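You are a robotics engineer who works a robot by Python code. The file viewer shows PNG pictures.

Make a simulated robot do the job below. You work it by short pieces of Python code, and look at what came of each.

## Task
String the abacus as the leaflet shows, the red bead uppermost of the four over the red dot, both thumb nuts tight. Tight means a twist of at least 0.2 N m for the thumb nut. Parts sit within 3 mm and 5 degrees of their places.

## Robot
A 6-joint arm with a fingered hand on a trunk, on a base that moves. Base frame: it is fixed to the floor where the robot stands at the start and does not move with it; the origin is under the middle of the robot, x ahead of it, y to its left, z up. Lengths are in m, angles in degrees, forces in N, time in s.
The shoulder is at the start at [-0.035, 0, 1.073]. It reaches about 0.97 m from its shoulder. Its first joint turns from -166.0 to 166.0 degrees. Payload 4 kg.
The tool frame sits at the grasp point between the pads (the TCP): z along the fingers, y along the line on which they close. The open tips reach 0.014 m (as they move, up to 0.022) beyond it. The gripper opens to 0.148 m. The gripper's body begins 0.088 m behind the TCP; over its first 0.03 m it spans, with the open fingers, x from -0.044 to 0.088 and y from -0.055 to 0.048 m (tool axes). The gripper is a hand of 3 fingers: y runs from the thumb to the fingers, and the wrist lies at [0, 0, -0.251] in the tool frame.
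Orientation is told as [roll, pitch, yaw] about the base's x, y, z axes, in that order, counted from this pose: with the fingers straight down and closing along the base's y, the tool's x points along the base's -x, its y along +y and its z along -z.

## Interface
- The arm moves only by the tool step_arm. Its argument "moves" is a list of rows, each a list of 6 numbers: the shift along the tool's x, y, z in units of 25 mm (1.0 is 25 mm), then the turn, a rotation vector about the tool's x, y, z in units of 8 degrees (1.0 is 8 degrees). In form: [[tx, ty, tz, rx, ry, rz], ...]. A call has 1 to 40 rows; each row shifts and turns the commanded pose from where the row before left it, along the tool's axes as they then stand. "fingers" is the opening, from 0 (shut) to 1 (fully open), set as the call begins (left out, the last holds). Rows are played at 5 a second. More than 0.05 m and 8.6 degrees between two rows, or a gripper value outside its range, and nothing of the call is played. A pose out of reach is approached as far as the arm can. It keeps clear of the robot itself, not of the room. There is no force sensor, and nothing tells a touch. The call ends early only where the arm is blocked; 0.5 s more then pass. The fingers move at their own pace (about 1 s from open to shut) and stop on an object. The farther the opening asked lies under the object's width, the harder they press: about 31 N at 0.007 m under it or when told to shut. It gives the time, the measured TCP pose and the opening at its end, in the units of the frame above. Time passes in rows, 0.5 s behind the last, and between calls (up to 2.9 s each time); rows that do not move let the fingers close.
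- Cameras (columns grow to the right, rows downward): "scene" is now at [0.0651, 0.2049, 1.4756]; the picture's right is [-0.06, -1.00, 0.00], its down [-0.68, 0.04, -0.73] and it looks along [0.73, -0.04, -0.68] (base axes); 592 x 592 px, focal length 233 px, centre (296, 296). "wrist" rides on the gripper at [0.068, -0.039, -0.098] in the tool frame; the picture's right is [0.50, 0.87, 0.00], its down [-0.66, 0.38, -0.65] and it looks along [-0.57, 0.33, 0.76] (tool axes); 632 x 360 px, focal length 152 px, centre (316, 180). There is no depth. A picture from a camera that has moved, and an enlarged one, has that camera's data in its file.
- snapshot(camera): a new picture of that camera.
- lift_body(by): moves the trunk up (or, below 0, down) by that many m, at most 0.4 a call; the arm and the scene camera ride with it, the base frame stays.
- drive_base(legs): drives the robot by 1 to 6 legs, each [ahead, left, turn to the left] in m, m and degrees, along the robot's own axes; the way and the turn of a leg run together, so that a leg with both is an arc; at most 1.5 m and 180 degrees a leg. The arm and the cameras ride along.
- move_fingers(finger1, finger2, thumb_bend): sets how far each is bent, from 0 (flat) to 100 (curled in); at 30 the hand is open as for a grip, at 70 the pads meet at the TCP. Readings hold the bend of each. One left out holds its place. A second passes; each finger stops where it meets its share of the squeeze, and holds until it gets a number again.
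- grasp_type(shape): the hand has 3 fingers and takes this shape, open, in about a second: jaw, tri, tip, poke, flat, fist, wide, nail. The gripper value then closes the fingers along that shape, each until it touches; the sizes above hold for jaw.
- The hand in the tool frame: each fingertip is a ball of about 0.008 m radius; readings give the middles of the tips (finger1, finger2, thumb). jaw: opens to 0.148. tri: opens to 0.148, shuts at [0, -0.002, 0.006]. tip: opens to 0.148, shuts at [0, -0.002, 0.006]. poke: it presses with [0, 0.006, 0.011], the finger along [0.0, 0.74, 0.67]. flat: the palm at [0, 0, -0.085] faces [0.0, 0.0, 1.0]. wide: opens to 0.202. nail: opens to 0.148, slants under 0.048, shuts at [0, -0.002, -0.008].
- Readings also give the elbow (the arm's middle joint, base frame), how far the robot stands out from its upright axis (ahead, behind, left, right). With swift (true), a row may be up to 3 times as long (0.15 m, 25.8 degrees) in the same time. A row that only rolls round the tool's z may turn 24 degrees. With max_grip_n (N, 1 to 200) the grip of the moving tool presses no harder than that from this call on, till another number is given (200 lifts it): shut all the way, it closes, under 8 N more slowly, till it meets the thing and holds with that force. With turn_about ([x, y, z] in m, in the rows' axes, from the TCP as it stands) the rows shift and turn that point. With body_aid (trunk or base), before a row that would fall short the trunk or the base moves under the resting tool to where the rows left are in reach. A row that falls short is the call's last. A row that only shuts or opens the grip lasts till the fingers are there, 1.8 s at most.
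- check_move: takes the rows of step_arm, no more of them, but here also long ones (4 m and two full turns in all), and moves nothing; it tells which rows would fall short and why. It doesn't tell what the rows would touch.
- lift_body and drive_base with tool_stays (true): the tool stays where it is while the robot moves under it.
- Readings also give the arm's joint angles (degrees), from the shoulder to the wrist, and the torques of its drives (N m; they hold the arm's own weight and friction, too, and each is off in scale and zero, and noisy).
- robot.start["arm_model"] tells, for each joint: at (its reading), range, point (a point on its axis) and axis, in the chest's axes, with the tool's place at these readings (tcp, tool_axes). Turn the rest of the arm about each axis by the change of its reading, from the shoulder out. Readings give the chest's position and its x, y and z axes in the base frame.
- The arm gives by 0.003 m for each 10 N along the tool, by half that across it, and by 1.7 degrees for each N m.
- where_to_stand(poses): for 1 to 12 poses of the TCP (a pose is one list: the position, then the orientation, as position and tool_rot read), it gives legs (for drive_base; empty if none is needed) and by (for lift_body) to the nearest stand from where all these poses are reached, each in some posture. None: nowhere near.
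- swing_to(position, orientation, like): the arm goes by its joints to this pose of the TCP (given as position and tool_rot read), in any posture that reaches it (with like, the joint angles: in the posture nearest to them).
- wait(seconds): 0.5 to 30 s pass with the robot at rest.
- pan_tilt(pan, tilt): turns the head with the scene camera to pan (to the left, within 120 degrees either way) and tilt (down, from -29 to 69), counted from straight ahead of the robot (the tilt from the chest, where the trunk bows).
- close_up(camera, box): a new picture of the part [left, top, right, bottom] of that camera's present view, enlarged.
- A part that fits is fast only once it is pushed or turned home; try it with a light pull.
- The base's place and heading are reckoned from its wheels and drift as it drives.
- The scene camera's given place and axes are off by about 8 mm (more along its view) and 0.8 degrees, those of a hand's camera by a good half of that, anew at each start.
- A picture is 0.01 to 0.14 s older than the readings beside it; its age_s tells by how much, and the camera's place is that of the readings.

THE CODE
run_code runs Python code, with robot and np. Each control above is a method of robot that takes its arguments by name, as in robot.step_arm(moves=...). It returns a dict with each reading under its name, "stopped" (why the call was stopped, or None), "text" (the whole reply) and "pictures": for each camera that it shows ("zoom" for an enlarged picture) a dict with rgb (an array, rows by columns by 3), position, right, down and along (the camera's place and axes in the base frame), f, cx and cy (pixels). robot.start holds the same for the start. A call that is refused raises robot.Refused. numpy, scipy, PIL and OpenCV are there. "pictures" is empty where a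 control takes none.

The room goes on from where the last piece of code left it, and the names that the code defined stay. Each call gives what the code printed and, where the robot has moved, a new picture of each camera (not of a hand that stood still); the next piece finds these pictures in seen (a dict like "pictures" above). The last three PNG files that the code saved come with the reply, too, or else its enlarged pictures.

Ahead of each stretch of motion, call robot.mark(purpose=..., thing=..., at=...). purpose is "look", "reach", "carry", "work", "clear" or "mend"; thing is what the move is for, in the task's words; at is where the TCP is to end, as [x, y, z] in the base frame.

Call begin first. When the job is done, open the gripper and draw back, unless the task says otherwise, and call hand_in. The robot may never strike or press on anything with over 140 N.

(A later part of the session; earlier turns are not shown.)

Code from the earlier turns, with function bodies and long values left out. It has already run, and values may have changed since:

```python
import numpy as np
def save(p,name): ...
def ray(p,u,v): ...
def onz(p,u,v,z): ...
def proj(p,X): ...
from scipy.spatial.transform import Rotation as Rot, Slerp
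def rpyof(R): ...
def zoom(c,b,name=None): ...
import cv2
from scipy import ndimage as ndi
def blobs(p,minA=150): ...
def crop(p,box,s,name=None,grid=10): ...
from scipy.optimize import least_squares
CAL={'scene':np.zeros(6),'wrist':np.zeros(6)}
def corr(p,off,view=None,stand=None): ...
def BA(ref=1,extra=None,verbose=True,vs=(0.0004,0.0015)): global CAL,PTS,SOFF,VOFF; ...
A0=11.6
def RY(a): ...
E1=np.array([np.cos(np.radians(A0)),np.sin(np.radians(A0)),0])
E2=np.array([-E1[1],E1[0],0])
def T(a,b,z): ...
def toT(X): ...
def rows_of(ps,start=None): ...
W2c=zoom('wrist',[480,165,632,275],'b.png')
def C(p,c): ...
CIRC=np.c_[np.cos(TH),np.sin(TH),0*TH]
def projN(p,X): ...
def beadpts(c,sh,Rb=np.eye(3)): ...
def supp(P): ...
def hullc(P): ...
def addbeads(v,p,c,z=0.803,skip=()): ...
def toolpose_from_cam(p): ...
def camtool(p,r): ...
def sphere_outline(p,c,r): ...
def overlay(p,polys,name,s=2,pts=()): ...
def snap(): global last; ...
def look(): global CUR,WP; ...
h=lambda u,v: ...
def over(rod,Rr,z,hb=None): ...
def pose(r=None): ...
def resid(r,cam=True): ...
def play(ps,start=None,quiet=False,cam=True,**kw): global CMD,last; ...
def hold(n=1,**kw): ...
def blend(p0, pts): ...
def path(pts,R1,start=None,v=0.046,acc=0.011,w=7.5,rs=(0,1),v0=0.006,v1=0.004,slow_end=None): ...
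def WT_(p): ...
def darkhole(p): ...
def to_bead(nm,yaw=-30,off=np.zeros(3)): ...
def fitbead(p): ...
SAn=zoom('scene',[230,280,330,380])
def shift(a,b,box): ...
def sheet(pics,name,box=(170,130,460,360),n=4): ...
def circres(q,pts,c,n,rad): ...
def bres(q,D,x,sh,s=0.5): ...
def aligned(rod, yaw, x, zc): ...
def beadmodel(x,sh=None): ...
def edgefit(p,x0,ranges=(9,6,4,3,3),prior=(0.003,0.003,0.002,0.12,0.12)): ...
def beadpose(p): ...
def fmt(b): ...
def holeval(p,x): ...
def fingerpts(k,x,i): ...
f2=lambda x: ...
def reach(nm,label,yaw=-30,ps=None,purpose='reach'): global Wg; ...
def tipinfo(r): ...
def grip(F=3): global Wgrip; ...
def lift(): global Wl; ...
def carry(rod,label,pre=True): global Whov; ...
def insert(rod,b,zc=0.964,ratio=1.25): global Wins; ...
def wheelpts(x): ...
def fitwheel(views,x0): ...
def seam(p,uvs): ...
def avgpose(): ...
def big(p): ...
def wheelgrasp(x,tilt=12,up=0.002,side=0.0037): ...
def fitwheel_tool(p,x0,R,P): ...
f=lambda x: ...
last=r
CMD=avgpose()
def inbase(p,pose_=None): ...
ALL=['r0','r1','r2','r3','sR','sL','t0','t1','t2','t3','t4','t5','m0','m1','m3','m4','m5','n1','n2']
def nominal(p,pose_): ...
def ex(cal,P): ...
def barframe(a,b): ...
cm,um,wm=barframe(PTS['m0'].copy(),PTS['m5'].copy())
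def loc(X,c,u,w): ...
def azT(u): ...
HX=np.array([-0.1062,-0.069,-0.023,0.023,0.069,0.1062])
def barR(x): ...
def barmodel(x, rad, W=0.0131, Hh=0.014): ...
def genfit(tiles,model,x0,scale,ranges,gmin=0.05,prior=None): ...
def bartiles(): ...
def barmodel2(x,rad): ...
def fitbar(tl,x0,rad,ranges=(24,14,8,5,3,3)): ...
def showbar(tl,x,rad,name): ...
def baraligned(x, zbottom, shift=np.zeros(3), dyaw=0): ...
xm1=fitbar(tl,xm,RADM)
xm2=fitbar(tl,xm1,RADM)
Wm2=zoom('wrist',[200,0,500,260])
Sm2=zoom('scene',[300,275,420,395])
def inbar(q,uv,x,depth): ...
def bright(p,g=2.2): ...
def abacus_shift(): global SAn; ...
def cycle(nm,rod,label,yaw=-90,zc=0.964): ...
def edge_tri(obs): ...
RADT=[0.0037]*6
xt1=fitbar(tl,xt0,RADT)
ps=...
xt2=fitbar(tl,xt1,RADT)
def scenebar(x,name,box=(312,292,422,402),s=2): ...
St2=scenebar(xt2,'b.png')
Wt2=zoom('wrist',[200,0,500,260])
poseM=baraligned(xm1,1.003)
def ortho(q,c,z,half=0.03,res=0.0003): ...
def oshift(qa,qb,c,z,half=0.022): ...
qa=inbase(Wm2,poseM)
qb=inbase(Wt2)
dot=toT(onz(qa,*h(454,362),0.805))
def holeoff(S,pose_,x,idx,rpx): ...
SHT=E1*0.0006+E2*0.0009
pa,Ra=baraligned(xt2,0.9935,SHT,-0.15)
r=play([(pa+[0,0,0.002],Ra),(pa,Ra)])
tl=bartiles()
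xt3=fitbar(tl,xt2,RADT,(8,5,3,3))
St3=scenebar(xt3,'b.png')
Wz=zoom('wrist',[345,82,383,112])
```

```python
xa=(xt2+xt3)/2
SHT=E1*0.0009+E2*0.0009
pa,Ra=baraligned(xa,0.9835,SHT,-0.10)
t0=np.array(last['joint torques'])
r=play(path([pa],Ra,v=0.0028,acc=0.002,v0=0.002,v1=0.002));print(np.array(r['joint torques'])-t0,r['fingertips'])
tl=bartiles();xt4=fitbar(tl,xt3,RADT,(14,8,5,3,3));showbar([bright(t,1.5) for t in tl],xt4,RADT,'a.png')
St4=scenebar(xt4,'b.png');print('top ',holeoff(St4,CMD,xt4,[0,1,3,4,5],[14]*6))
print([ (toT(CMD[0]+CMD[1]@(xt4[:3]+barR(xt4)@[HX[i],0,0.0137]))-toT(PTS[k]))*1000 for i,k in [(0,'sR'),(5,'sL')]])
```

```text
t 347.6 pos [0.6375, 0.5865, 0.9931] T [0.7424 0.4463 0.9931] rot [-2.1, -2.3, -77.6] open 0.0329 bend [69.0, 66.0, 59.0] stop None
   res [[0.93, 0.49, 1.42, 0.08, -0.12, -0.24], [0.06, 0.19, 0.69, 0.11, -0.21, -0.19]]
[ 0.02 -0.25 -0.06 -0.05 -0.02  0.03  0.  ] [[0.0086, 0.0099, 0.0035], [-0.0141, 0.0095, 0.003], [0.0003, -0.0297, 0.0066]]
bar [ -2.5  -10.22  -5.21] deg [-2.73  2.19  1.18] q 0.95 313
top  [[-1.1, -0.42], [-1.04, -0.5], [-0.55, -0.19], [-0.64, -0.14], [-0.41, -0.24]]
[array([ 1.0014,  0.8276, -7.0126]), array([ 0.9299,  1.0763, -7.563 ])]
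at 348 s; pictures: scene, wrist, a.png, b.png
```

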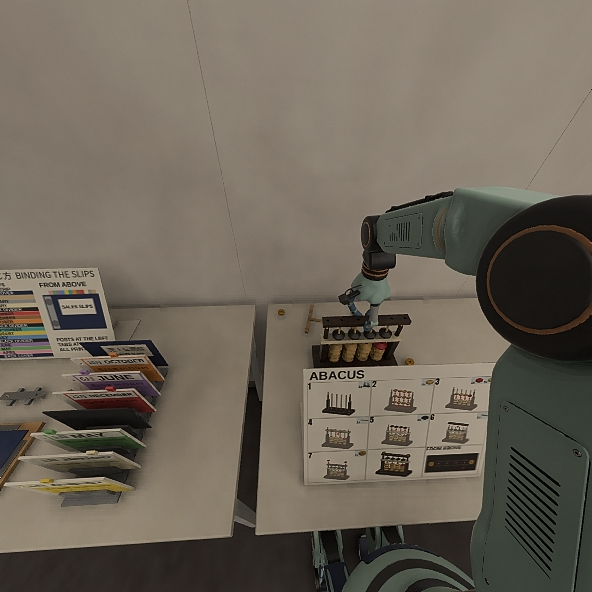

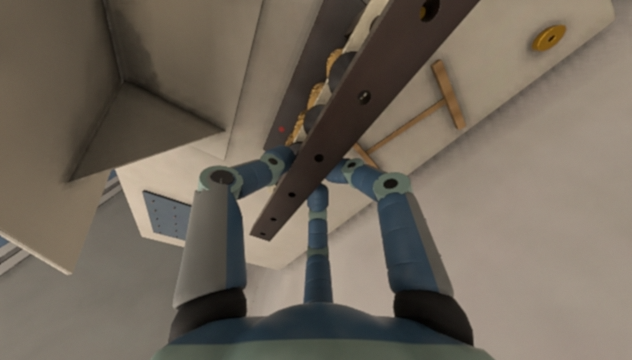

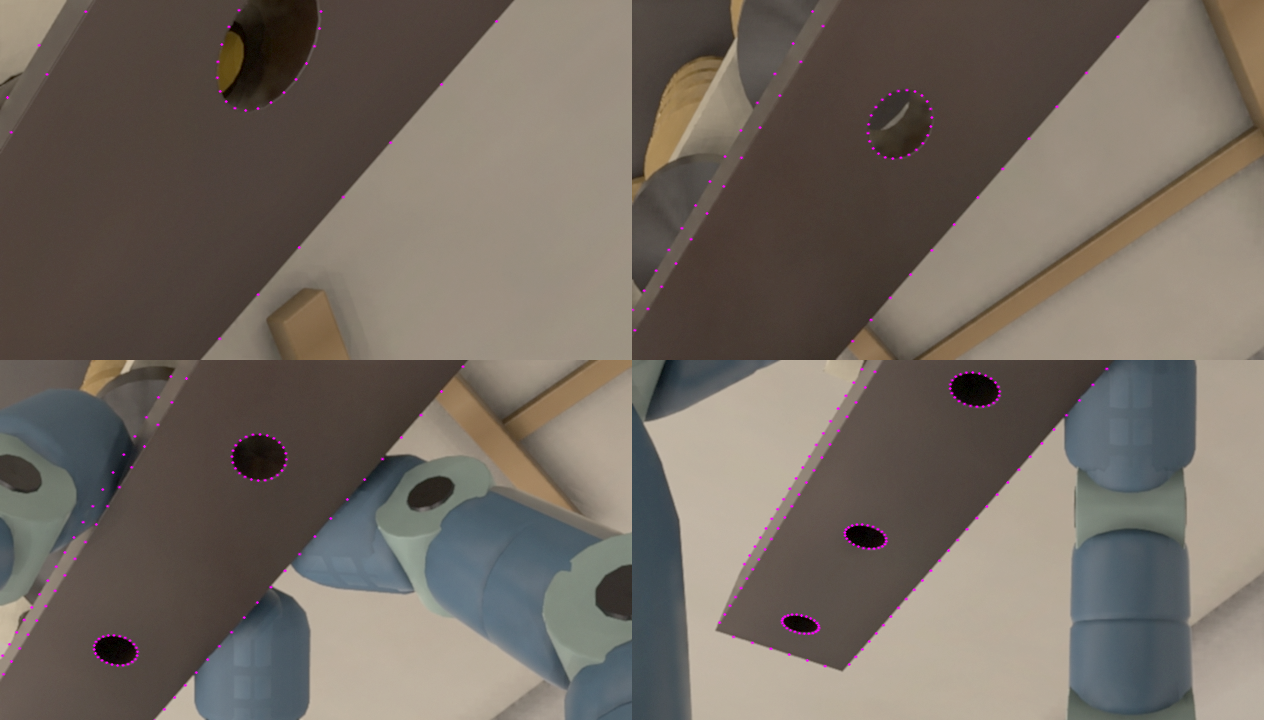

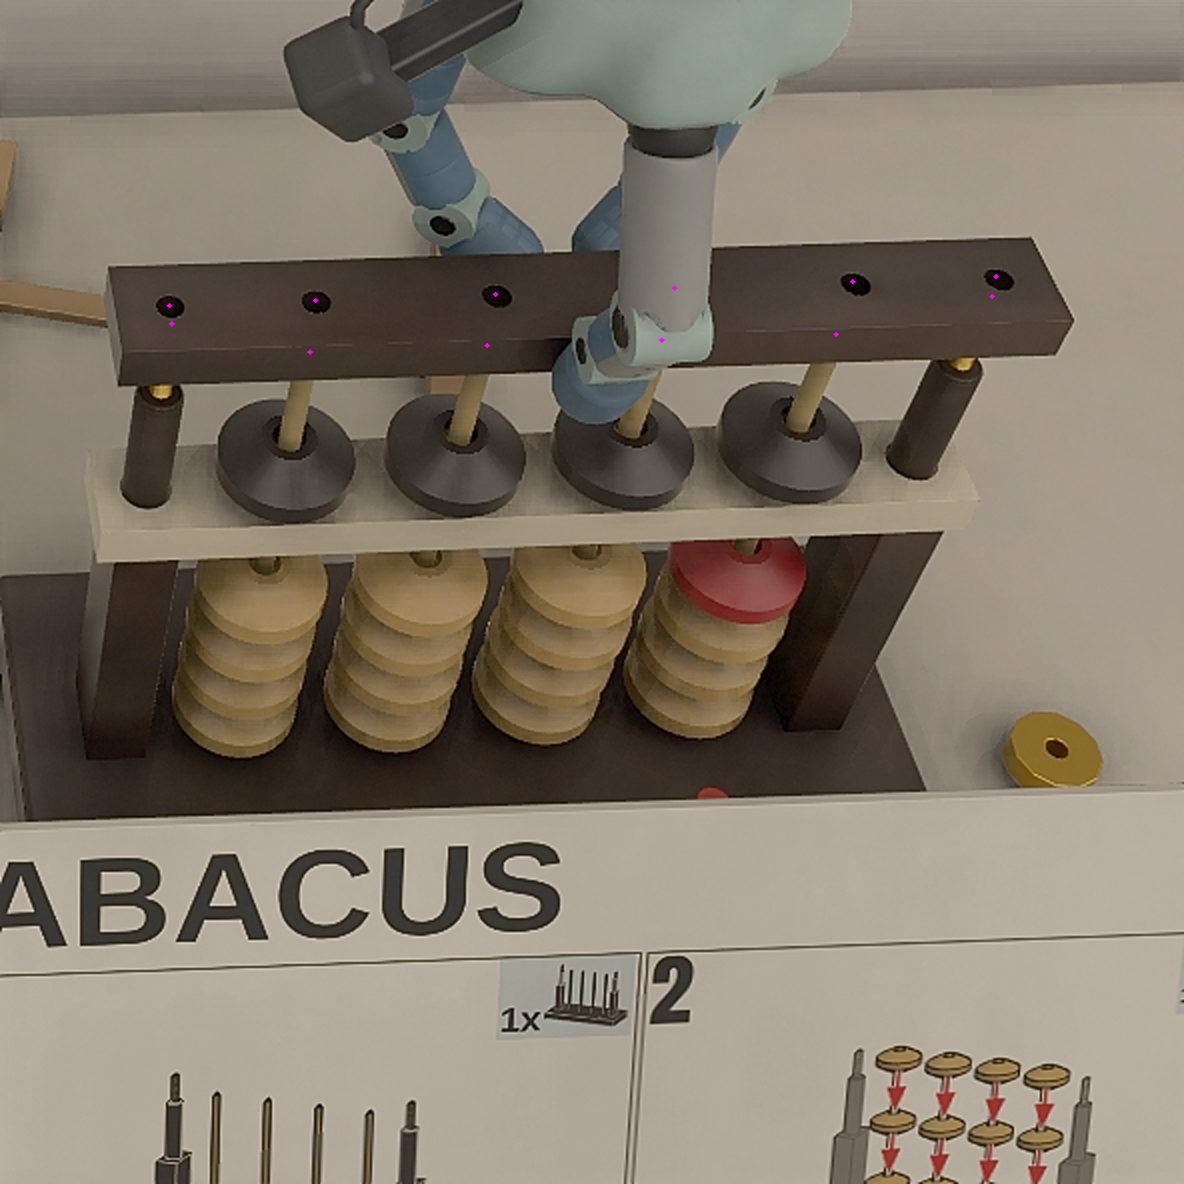

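```python
pa,Ra=baraligned(xt4,0.9615,SHT,-0.10)
t0=np.array(last['joint torques'])
r=play(path([pa],Ra,v=0.005,acc=0.002,v0=0.003,v1=0.002));print(np.array(r['joint torques'])-t0,r['fingertips'])
tl=bartiles();xt5=fitbar(tl,xt4,RADT,(14,8,5,3,3));showbar([bright(t,1.5) for t in tl],xt5,RADT,'a.png')
St5=scenebar(xt5,'b.png')
print([ (toT(CMD[0]+CMD[1]@(xt5[:3]+barR(xt5)@[HX[i],0,0.0137]))) for i,k in [(0,'sR'),(5,'sL')]])
```

```text
t 349.2 pos [0.6379, 0.5871, 0.9739] T [0.7429 0.4468 0.9739] rot [-2.5, -2.2, -77.6] open 0.0331 bend [69.0, 66.0, 59.0] stop None
   res [[1.3, 1.19, 4.48, 0.01, -0.25, -0.13], [-0.2, -0.37, 4.38, -0.04, -0.35, -0.11]]
[-0.14  4.13  0.04  1.32  0.09 -0.1   0.01] [[0.0086, 0.0099, 0.0035], [-0.0141, 0.0095, 0.003], [0.0003, -0.0297, 0.0066]]
bar [ -2.57 -10.22  -5.73] deg [-2.52  2.31  1.09] q 0.92 307
[array([0.7311, 0.3373, 0.9618]), array([0.7319, 0.5497, 0.9623])]
at 349 s; pictures: scene, wrist, a.png, b.png
```

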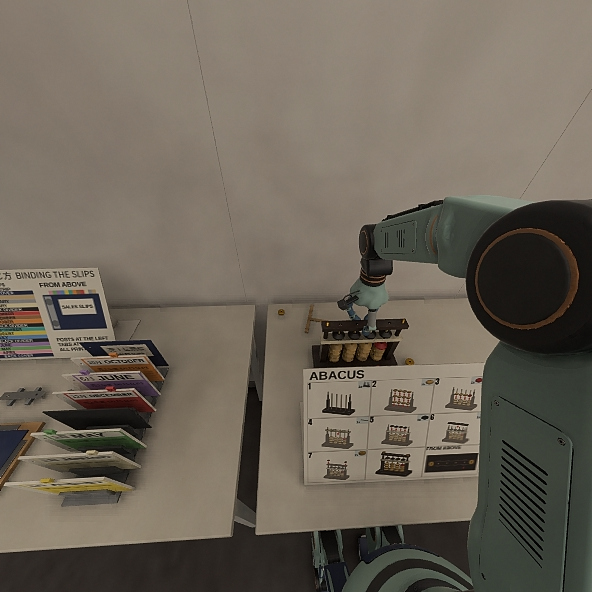

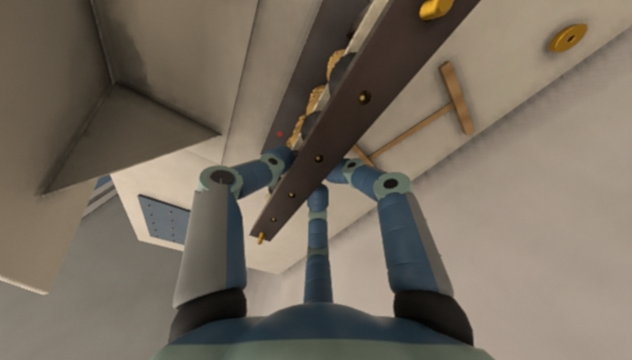

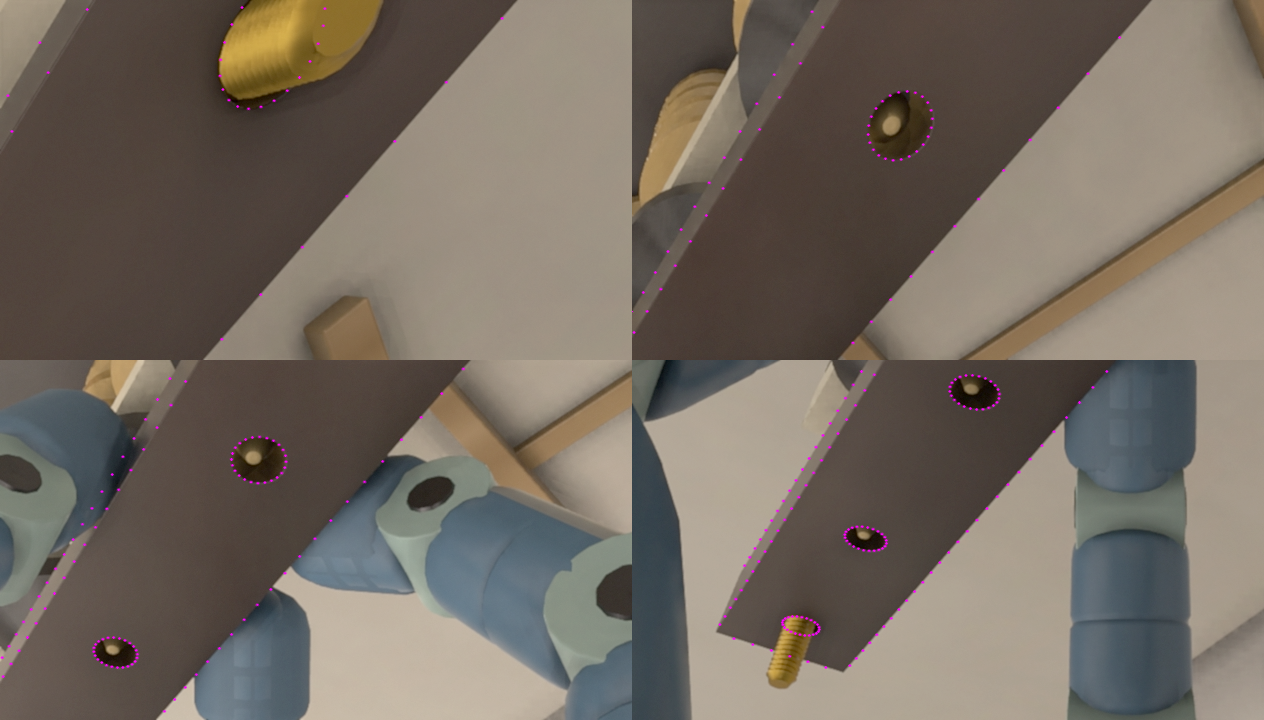

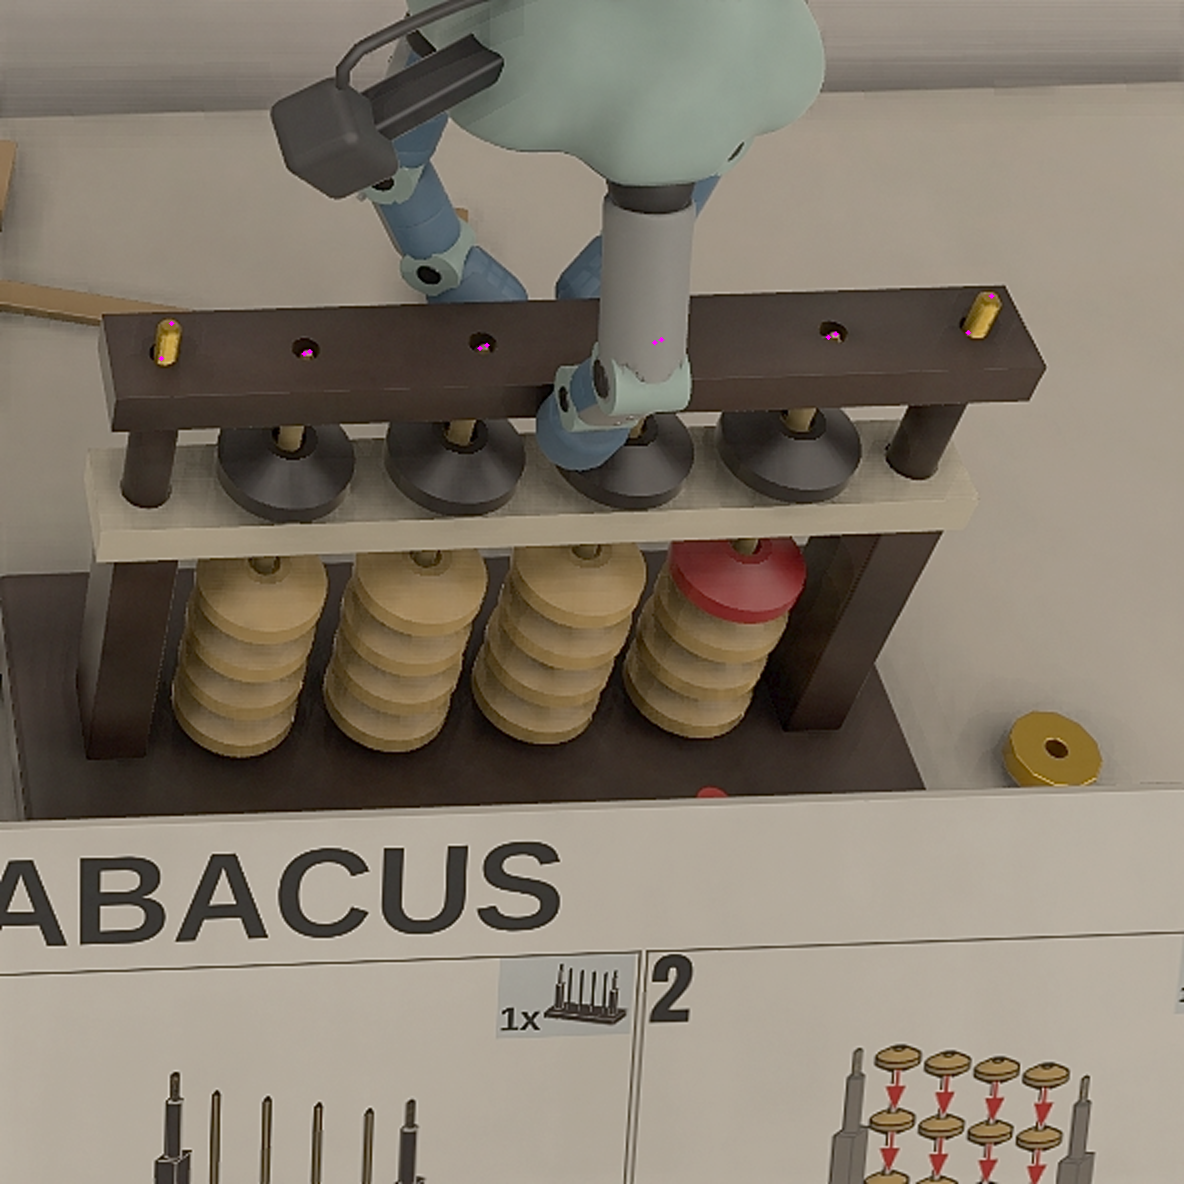

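```python
P,R=pose();n1=PTS['n1']+E1*0.0005+E2*0.0005;tg=np.r_[n1[:2],0.84]
st=(P+[0,0,0.003],R)
ps=[st]+path([(np.r_[P[:2],1.03],0.025,0.03),(np.r_[n1[:2],1.025]-E2*0.012,0.04,0.05),(np.r_[n1[:2],0.9],0.02,0.02),tg],RY(0),start=st,rs=(0.10,0.62),w=8.2,slow_end=(0.02,0.012))
print(len(ps));print(np.array([np.r_[toT(p),rpyof(R)[2]-A0] for p,R in ps]).round(3));assert 'every row' in robot.check_move(moves=rows_of(ps))['text']
robot.mark(purpose='reach',thing='right thumb nut',at=[float(n1[0]),float(n1[1]),0.796])
r=play(ps,fingers=0.33);print(r['joint angles'],r['joint torques'])
Wn1=zoom('wrist',[280,130,354,172]);overlay(Wn1,[],'a.png');zoom('scene',[340,260,470,390],'b.png');crop(W2c,[190,60,320,150],8,'c.png')
```

```text
22
[[  0.741   0.446   0.972 -89.056]
 [  0.741   0.446   0.984 -89.056]
 [  0.741   0.446   1.003 -89.056]
 [  0.741   0.44    1.022 -85.368]
 [  0.738   0.423   1.029 -77.221]
 [  0.736   0.403   1.029 -69.075]
 [  0.733   0.383   1.028 -60.93 ]
 [  0.73    0.364   1.028 -52.783]
 [  0.728   0.344   1.027 -44.637]
 [  0.725   0.324   1.027 -36.489]
 [  0.722   0.305   1.026 -28.341]
 [  0.72    0.285   1.026 -20.192]
 [  0.717   0.266   1.022 -12.042]
 [  0.715   0.253   1.007  -3.892]
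 [  0.714   0.249   0.988   0.   ]
 [  0.714   0.251   0.968   0.   ]
 [  0.714   0.253   0.948   0.   ]
 [  0.714   0.256   0.908   0.   ]
 [  0.714   0.257   0.879   0.   ]
 [  0.714   0.257   0.861   0.   ]
 [  0.714   0.257   0.849   0.   ]
 [  0.714   0.257   0.84    0.   ]]
t 354.0 pos [0.6487, 0.3966, 0.8413] T [0.7152 0.2581 0.8413] rot [0.0, 0.1, 11.5] open 0.0483 bend [57.0, 57.0, 57.0] stop None
   res [[0.63, 1.06, 1.3, -0.02, 0.1, -0.1], [-0.77, 0.56, 0.08, -0.04, 0.06, -0.08]]
[22.4, 32.6, 0.0, 97.4, 5.6, 41.2, -115.6] [1.25, -29.17, -0.43, -5.2, -0.06, -0.06, 0.08]
at 354 s; pictures: scene, wrist, a.png, b.png, c.png
```

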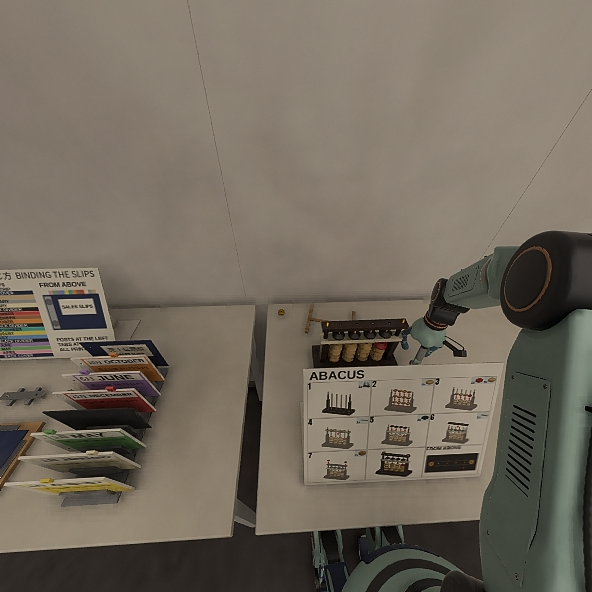

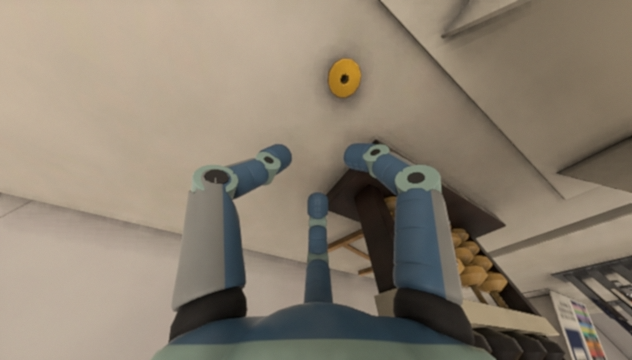

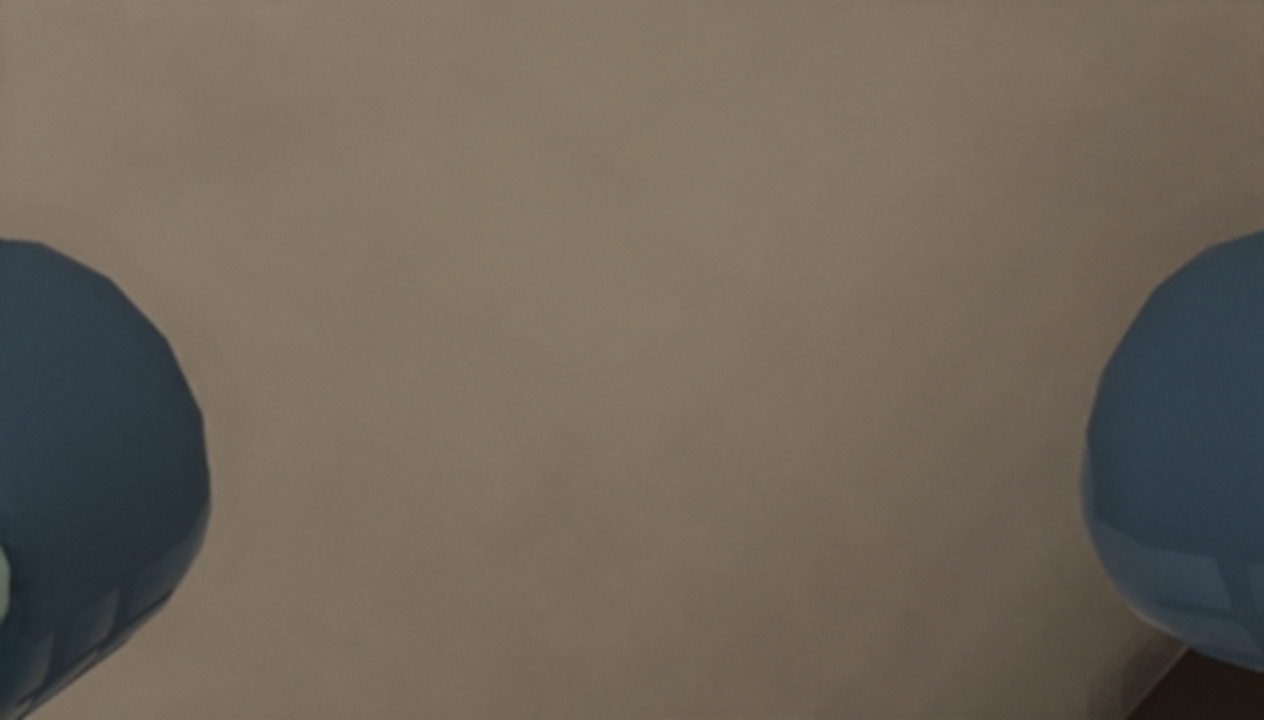

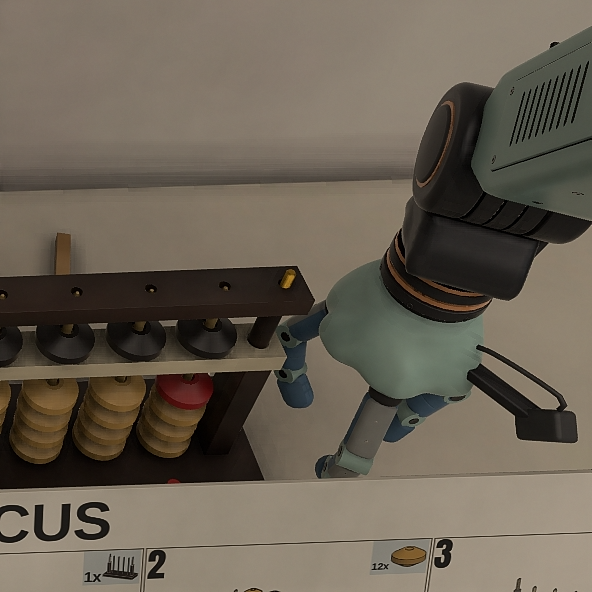

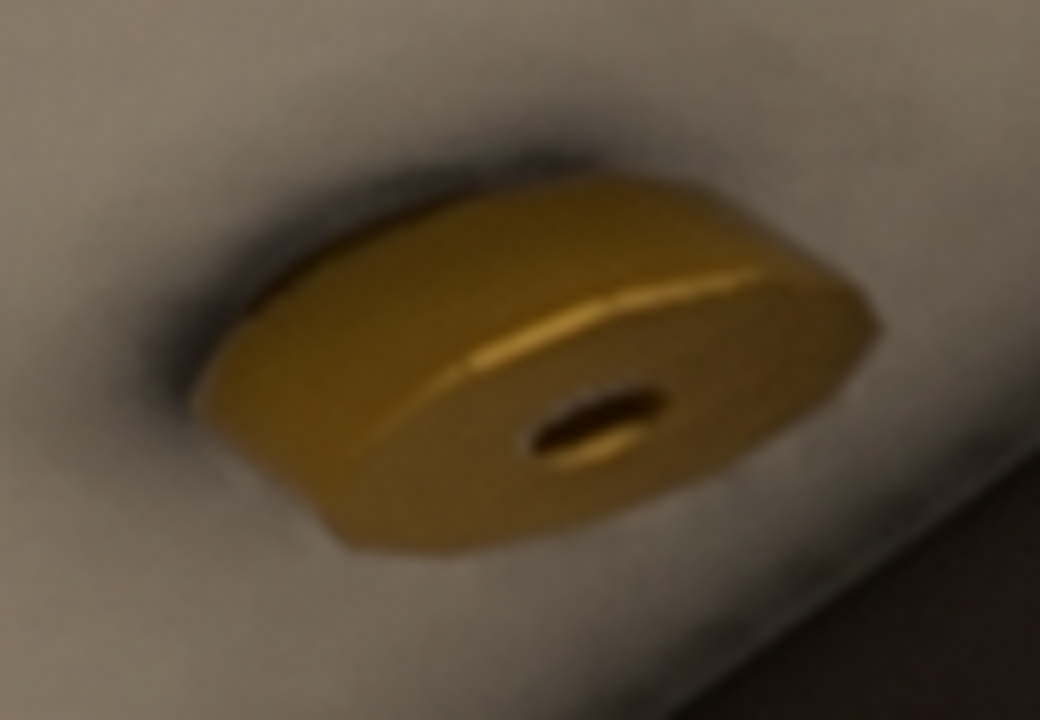

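```python
Wn1=zoom('wrist',[305,55,385,100]);overlay(Wn1,[],'a.png');q=inbase(Wn1);bn=big(Wn1)
print(toT(onz(q,*bn['uv'],0.793)),toT(PTS['n1']),bn['e'])
Wf=zoom('wrist',[200,0,632,246]);q=inbase(Wf);overlay(q,[],'b.png',pts=[proj(q,PTS['n1']),proj(q,T(*dot))])
print(abacus_shift());save(SAn,'c.png')
print(last['robot x, y, heading'],last['chest position'])
Sn2=zoom('scene',[261,292,301,332]);q=C(Sn2,'scene');print(toT(onz(q,*big(Sn2)['uv'],0.791)),toT(PTS['n2']))
```

```text
[0.6472 0.2443 0.793 ] [0.7139 0.2567 0.7949] ((311.1404113769531, 184.22821044921875), (258.7806091308594, 316.31170654296875), 15.338700294494629)
[(array([  8, -14]), 0.294467955827713), (array([-0.13, -0.4 ]), 0.31), (array([-10.87,  10.16]), 0.35)]
[0.1598, 0.4941, 12.1] [0.0956, 0.4792, 1.0777]
[0.9581 0.682  0.791 ] [0.9585 0.6791 0.7958]
at 354 s; pictures: a.png, b.png, c.png
```

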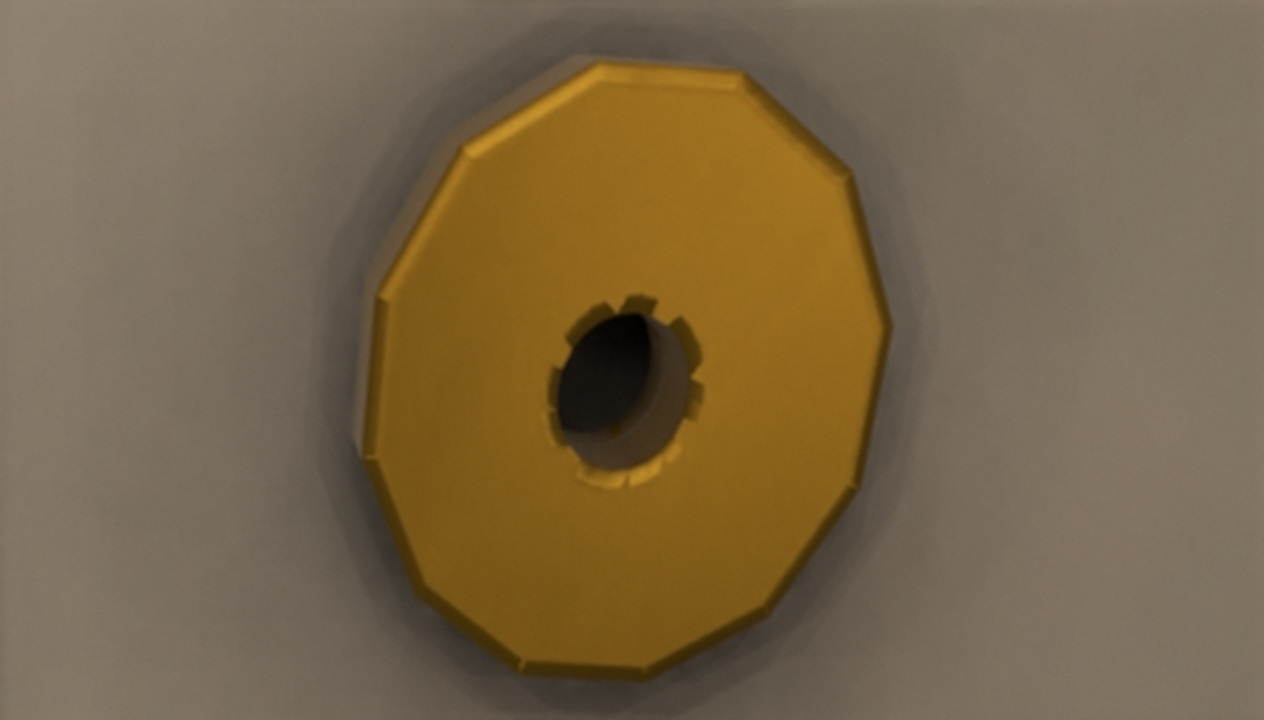

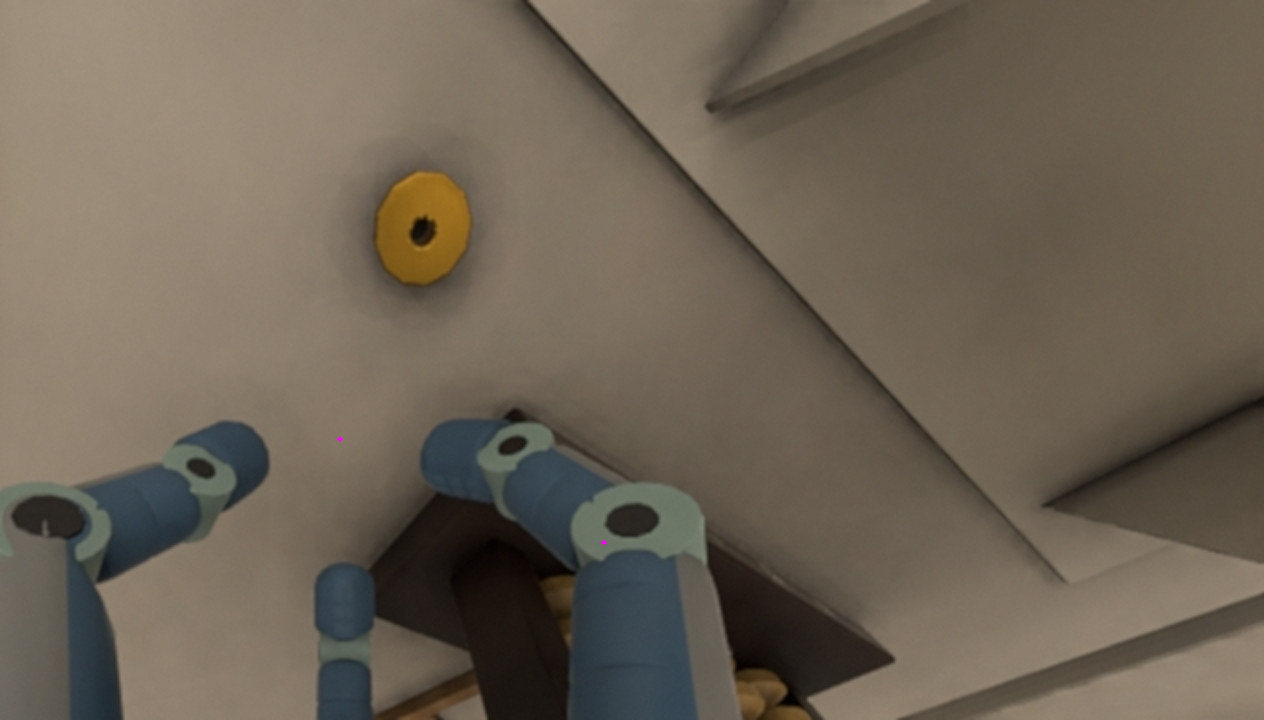

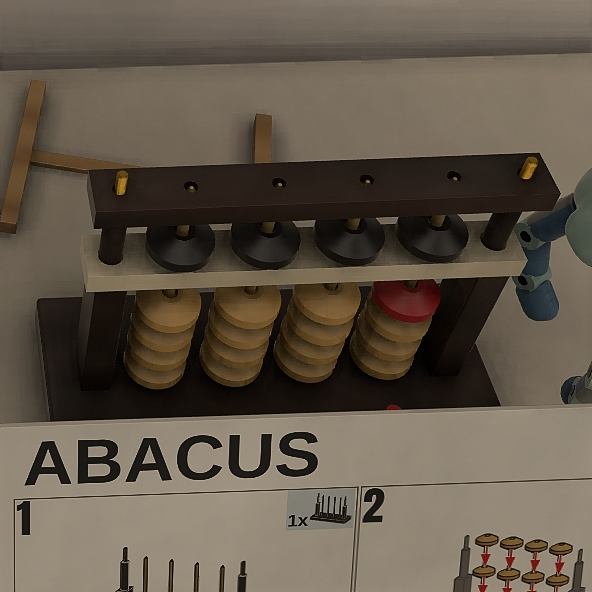

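```python
q=inbase(Wn1)
cs=[(600,62),(745,72),(853,175),(892,327),(860,489),(770,613),(646,680),(519,673),(418,593),(363,459),(376,294),(464,149)]
Xc=np.array([onz(q,*h(*uv),0.7935) for uv in cs]);nc=Xc.mean(0);print(toT(nc),np.linalg.norm(Xc-nc,axis=1)*1000)
print('hole',[np.round(np.linalg.norm(onz(q,*h(*uv),0.794)-nc)*1000,2) for uv in [(558,410),(692,370),(630,314),(618,470),(547,400),(705,375)]])
q=inbase(Wf)
for uv in [(711,106),(525,0),(1066,580),(1045,505)]: print(toT(onz(q,*h(*uv),0.784)))
print('base corners',[toT(onz(q,*h(*uv),0.805)) for uv in [(372,607),(893,658)]])
# nut profile from the early side view
q=corr(W2c,CAL['wrist'],VOFF['W2'],SOFF[1]);c8=lambda u,v:(190+u/8,60+v/8)
def nutpts(c,R_,z0,z1): return np.vstack([np.r_[c[:2],z]+CIRC*R_ for z in (z0,z1)])
m=blobs(W2c)[0];bb=min(m,key=lambda x:np.linalg.norm(x['uv']-[257,105]))
s=least_squares(lambda x:np.r_[supp(projN(q,nutpts(x,x[2],x[3],x[4])))-supp(bb['cont'])-0.5,(x[2]-0.0150)/0.0001],np.r_[PTS['n1'][:2],0.015,0.785,0.795],x_scale=1e-3);print(s.x,np.std(s.fun),PTS['n1'])
overlay(q,[projN(q,np.r_[s.x[:2],z]+CIRC*s.x[2]) for z in s.x[3:5]],'a.png',s=2)
zoom('scene',[352,414,376,434],'b.png');zoom('scene',[261,292,301,332],'c.png')
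```

```text
[0.6479 0.2448 0.7935] [13.4765 13.48   13.4053 13.3978 13.4594 13.3913 13.4142 13.4442 13.3651 13.4812 13.5428 13.3551]
hole [np.float64(3.48), np.float64(3.42), np.float64(3.43), np.float64(3.3), np.float64(4.02), np.float64(4.03)]
[0.5899 0.2938 0.784 ]
[0.6006 0.2399 0.784 ]
[0.6039 0.6226 0.784 ]
[0.5923 0.5457 0.784 ]
base corners [array([0.7781, 0.311 , 0.805 ]), array([0.6757, 0.5737, 0.805 ])]
[0.6649 0.4495 0.015  0.7591 0.7699] 0.29540164922426676 [0.6477 0.395  0.7949]
at 354 s; pictures: a.png, b.png, c.png
```

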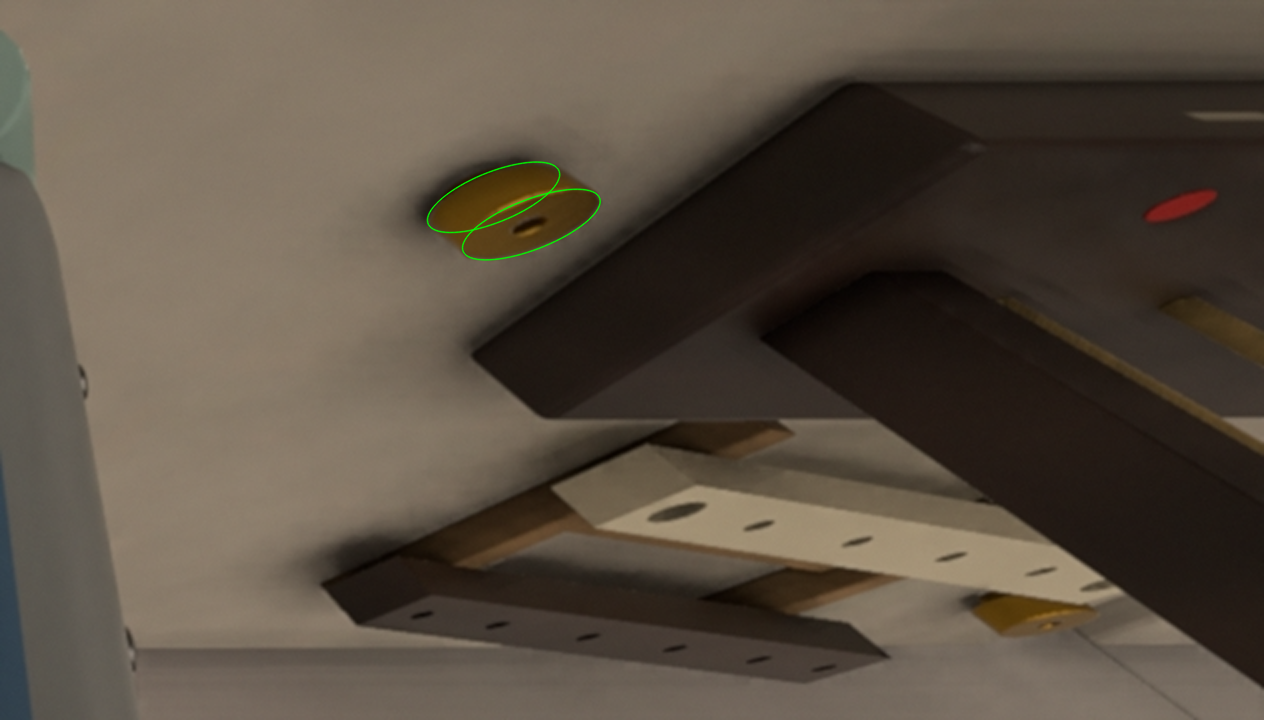

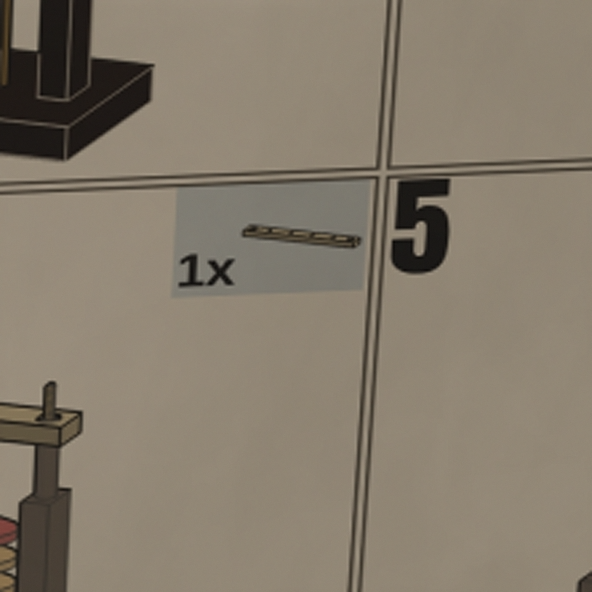

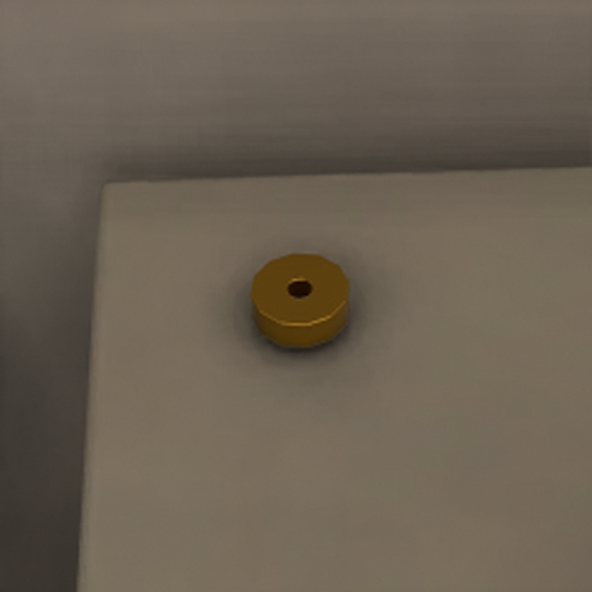

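```python
NR,NH,NHOLE=0.01345,0.0096,0.0034
def nutmodel(x,side=True):
    # origin: middle of the top face; x[3:5] tilt (rotation vector), x[5] spin; z down
    R=Rot.from_rotvec([x[3],x[4],0]).as_matrix()@Rot.from_rotvec([0,0,x[5]]).as_matrix()
    a=np.radians(np.arange(0,361,30.));V=np.c_[np.cos(a),np.sin(a),0*a]*NR;P=[];Tn=[]
    for i in range(12):
        az=(np.degrees(a[i]+x[5])+15+30+180)%360-180   # from the camera's azimuth
        if abs(az)>70: zs=[0.0004]
        elif abs(az)<50: zs=[0.0004,NH]
        else: zs=[0.0004]
        for t in (0.2,0.4,0.6,0.8):
            for z in (0.0004,NH):
                P.append(V[i]*(1-t)+V[i+1]*t+[0,0,z if z in zs else 0.0004]);Tn.append(V[i+1]-V[i])
    t=np.radians(np.arange(0,360,20.));P+=list(np.c_[np.cos(t),np.sin(t),0*t]*NHOLE+[0,0,0.0005]);Tn+=list(np.c_[-np.sin(t),np.cos(t),0*t])
    Tn=np.array(Tn);Tn/=np.linalg.norm(Tn,axis=1)[:,None]
    return x[:3]+np.array(P)@R.T,Tn@R.T
BOXN=[274,150,362,200]
def fitnut(p,x0,spins=(0,10,20),ranges=(14,9,6,4,3),show=None):
    q=WT_(p);best=None
    for s_ in spins:
        xx=np.array(x0,float);xx[5]+=np.radians(s_)
        x,qv,n=genfit([q],nutmodel,xx,[1e-3]*3+[.02]*3,ranges,prior=np.array([.004,.004,.003,.15,.15,1.]))
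        if best is None or qv*n>best[1]*best[2]: best=(x,qv,n)
    x,qv,n=best;print('nut',(x[:3]*1000).round(2),'tilt',np.degrees(x[3:5]).round(1),'spin %.1f'%(np.degrees(x[5])%30),'q %.2f'%qv,n)
    if show: overlay(q,[],show,pts=projN(q,nutmodel(x)[0]))
    return x
Rn=RY(0);tg=np.r_[nc[:2],0.7968]-Rn@[0.0004,0.0004,0]
r=play(path([(np.r_[tg[:2],0.83],0.03,0.018),tg],Rn,v=0.025,acc=0.007,slow_end=(0.012,0.006)),fingers=0.28);print(r['joint torques'],r['fingertips'],toT(r['elbow']))
Wn2=zoom('wrist',BOXN);xn=fitnut(Wn2,[0.0004,0.0004,0.0025,0,0,0],show='a.png');zoom('scene',[360,260,500,400],'b.png')
```

```text
t 356.3 pos [0.5852, 0.3708, 0.7987] T [0.6478 0.2456 0.7987] rot [0.0, 0.2, 11.5] open 0.0411 bend [59.0, 59.0, 59.0] stop None
   res [[-0.74, 0.99, 1.9, -0.04, 0.2, -0.1], [-0.67, -0.03, 0.69, 0.03, 0.11, 0.08]]
[2.38, -26.68, -0.16, -4.08, -0.02, -0.18, 0.02] [[0.0239, 0.0156, 0.005], [-0.0249, 0.014, 0.0064], [0.0003, -0.0283, 0.0062]] [0.4753 0.351  1.3309]
nut [ 5.42 -1.42 -5.93] tilt [-2.2  9. ] spin 10.8 q 0.77 43
at 356 s; pictures: scene, wrist, a.png, b.png
```

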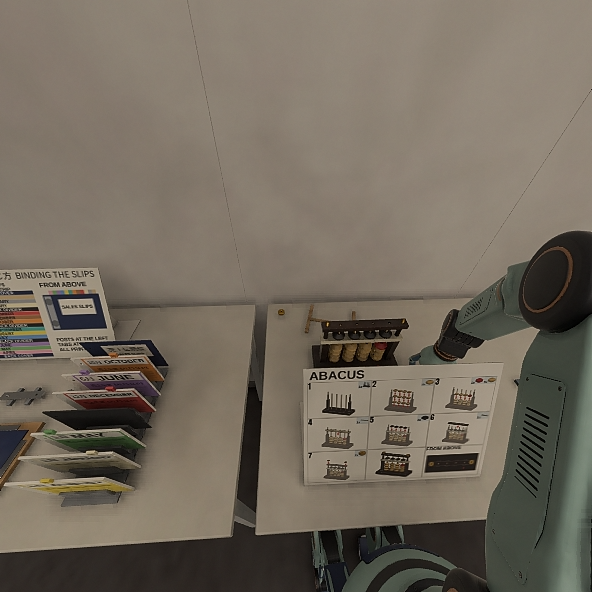

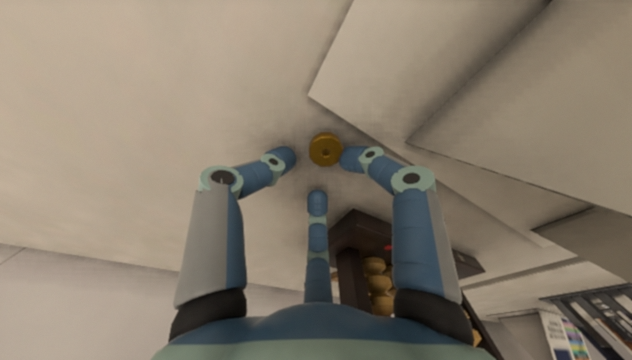

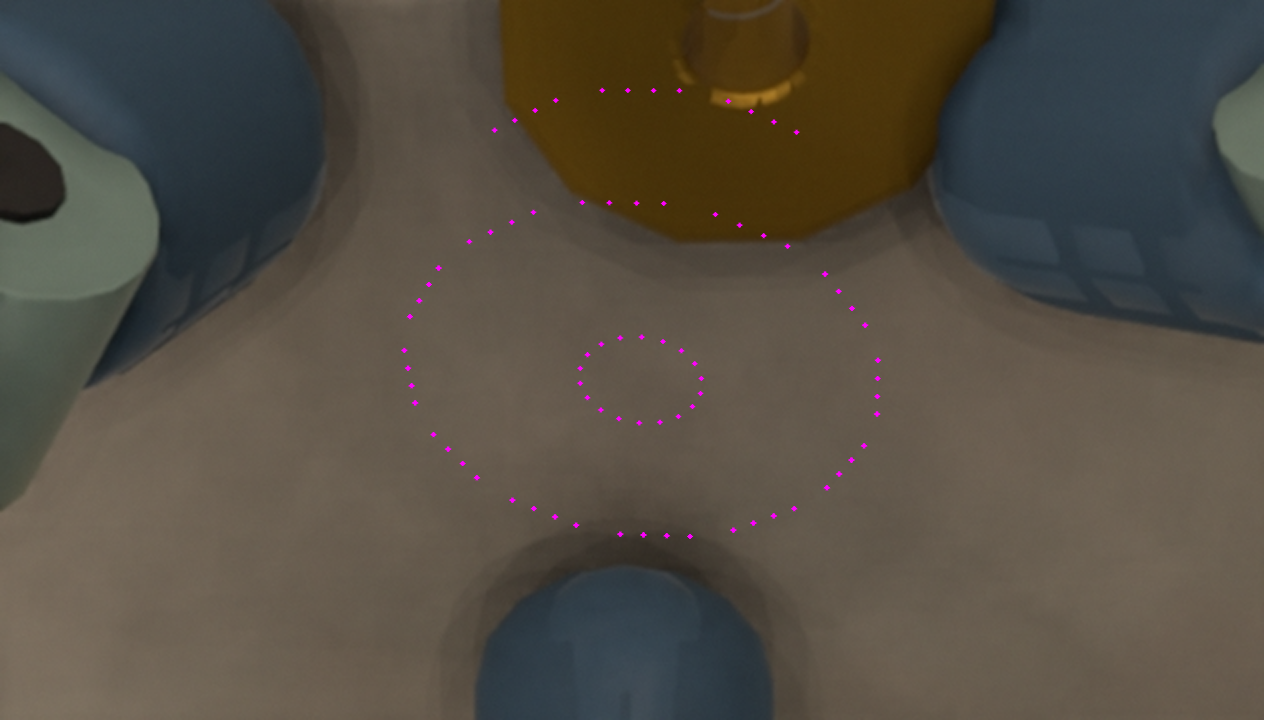

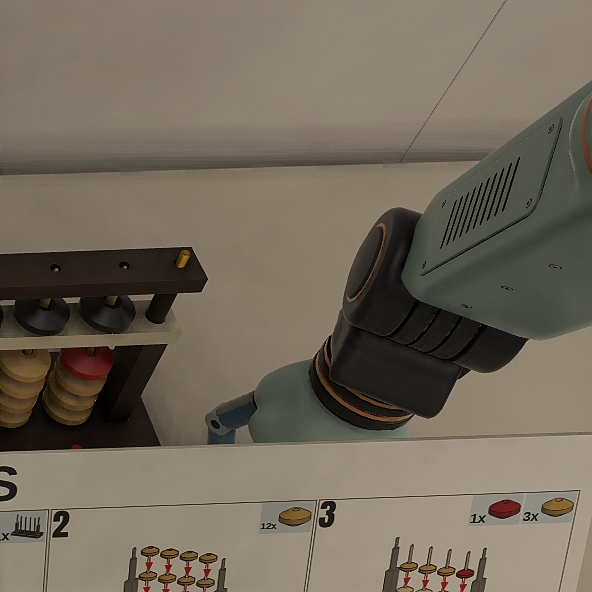

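```python
BOXN2=[283,124,371,174]
Wa=zoom('wrist',BOXN2);bn=big(Wa);q=WT_(Wa);o,d=ray(q,*bn['uv']);X=o+d*(0.006-o[2])/d[2];print(X*1000)
xn=fitnut(Wa,[X[0],X[1],0.002,0,0,0],show='a.png');print(toT(CMD[0]+CMD[1]@xn[:3]),last['clock'])
r=robot.wait(seconds=1.0);last=r;print(r['clock'],r['fingertips'],r['joint torques'])
Wb_=zoom('wrist',BOXN2);xn2=fitnut(Wb_,xn,spins=(0,),show='b.png');print(shift(Wa,Wb_,[180,60,400,300]))
```

```text
[23.4438 -5.6272  6.    ]
nut [22.56 -4.89  2.47] tilt [-0.3 -0.5] spin 13.7 q 0.85 106
[0.6258 0.2396 0.7943] 356.3
357.3 [[0.0239, 0.0156, 0.005], [-0.0249, 0.014, 0.0064], [0.0003, -0.0283, 0.0062]] [2.05, -26.65, -0.1, -4.18, -0.05, -0.13, 0.06]
nut [22.45 -4.83  2.02] tilt [1.7 2.5] spin 13.9 q 0.71 101
(array([-0.8 , -0.27]), 0.99)
at 357 s; pictures: scene, wrist, a.png, b.png
```

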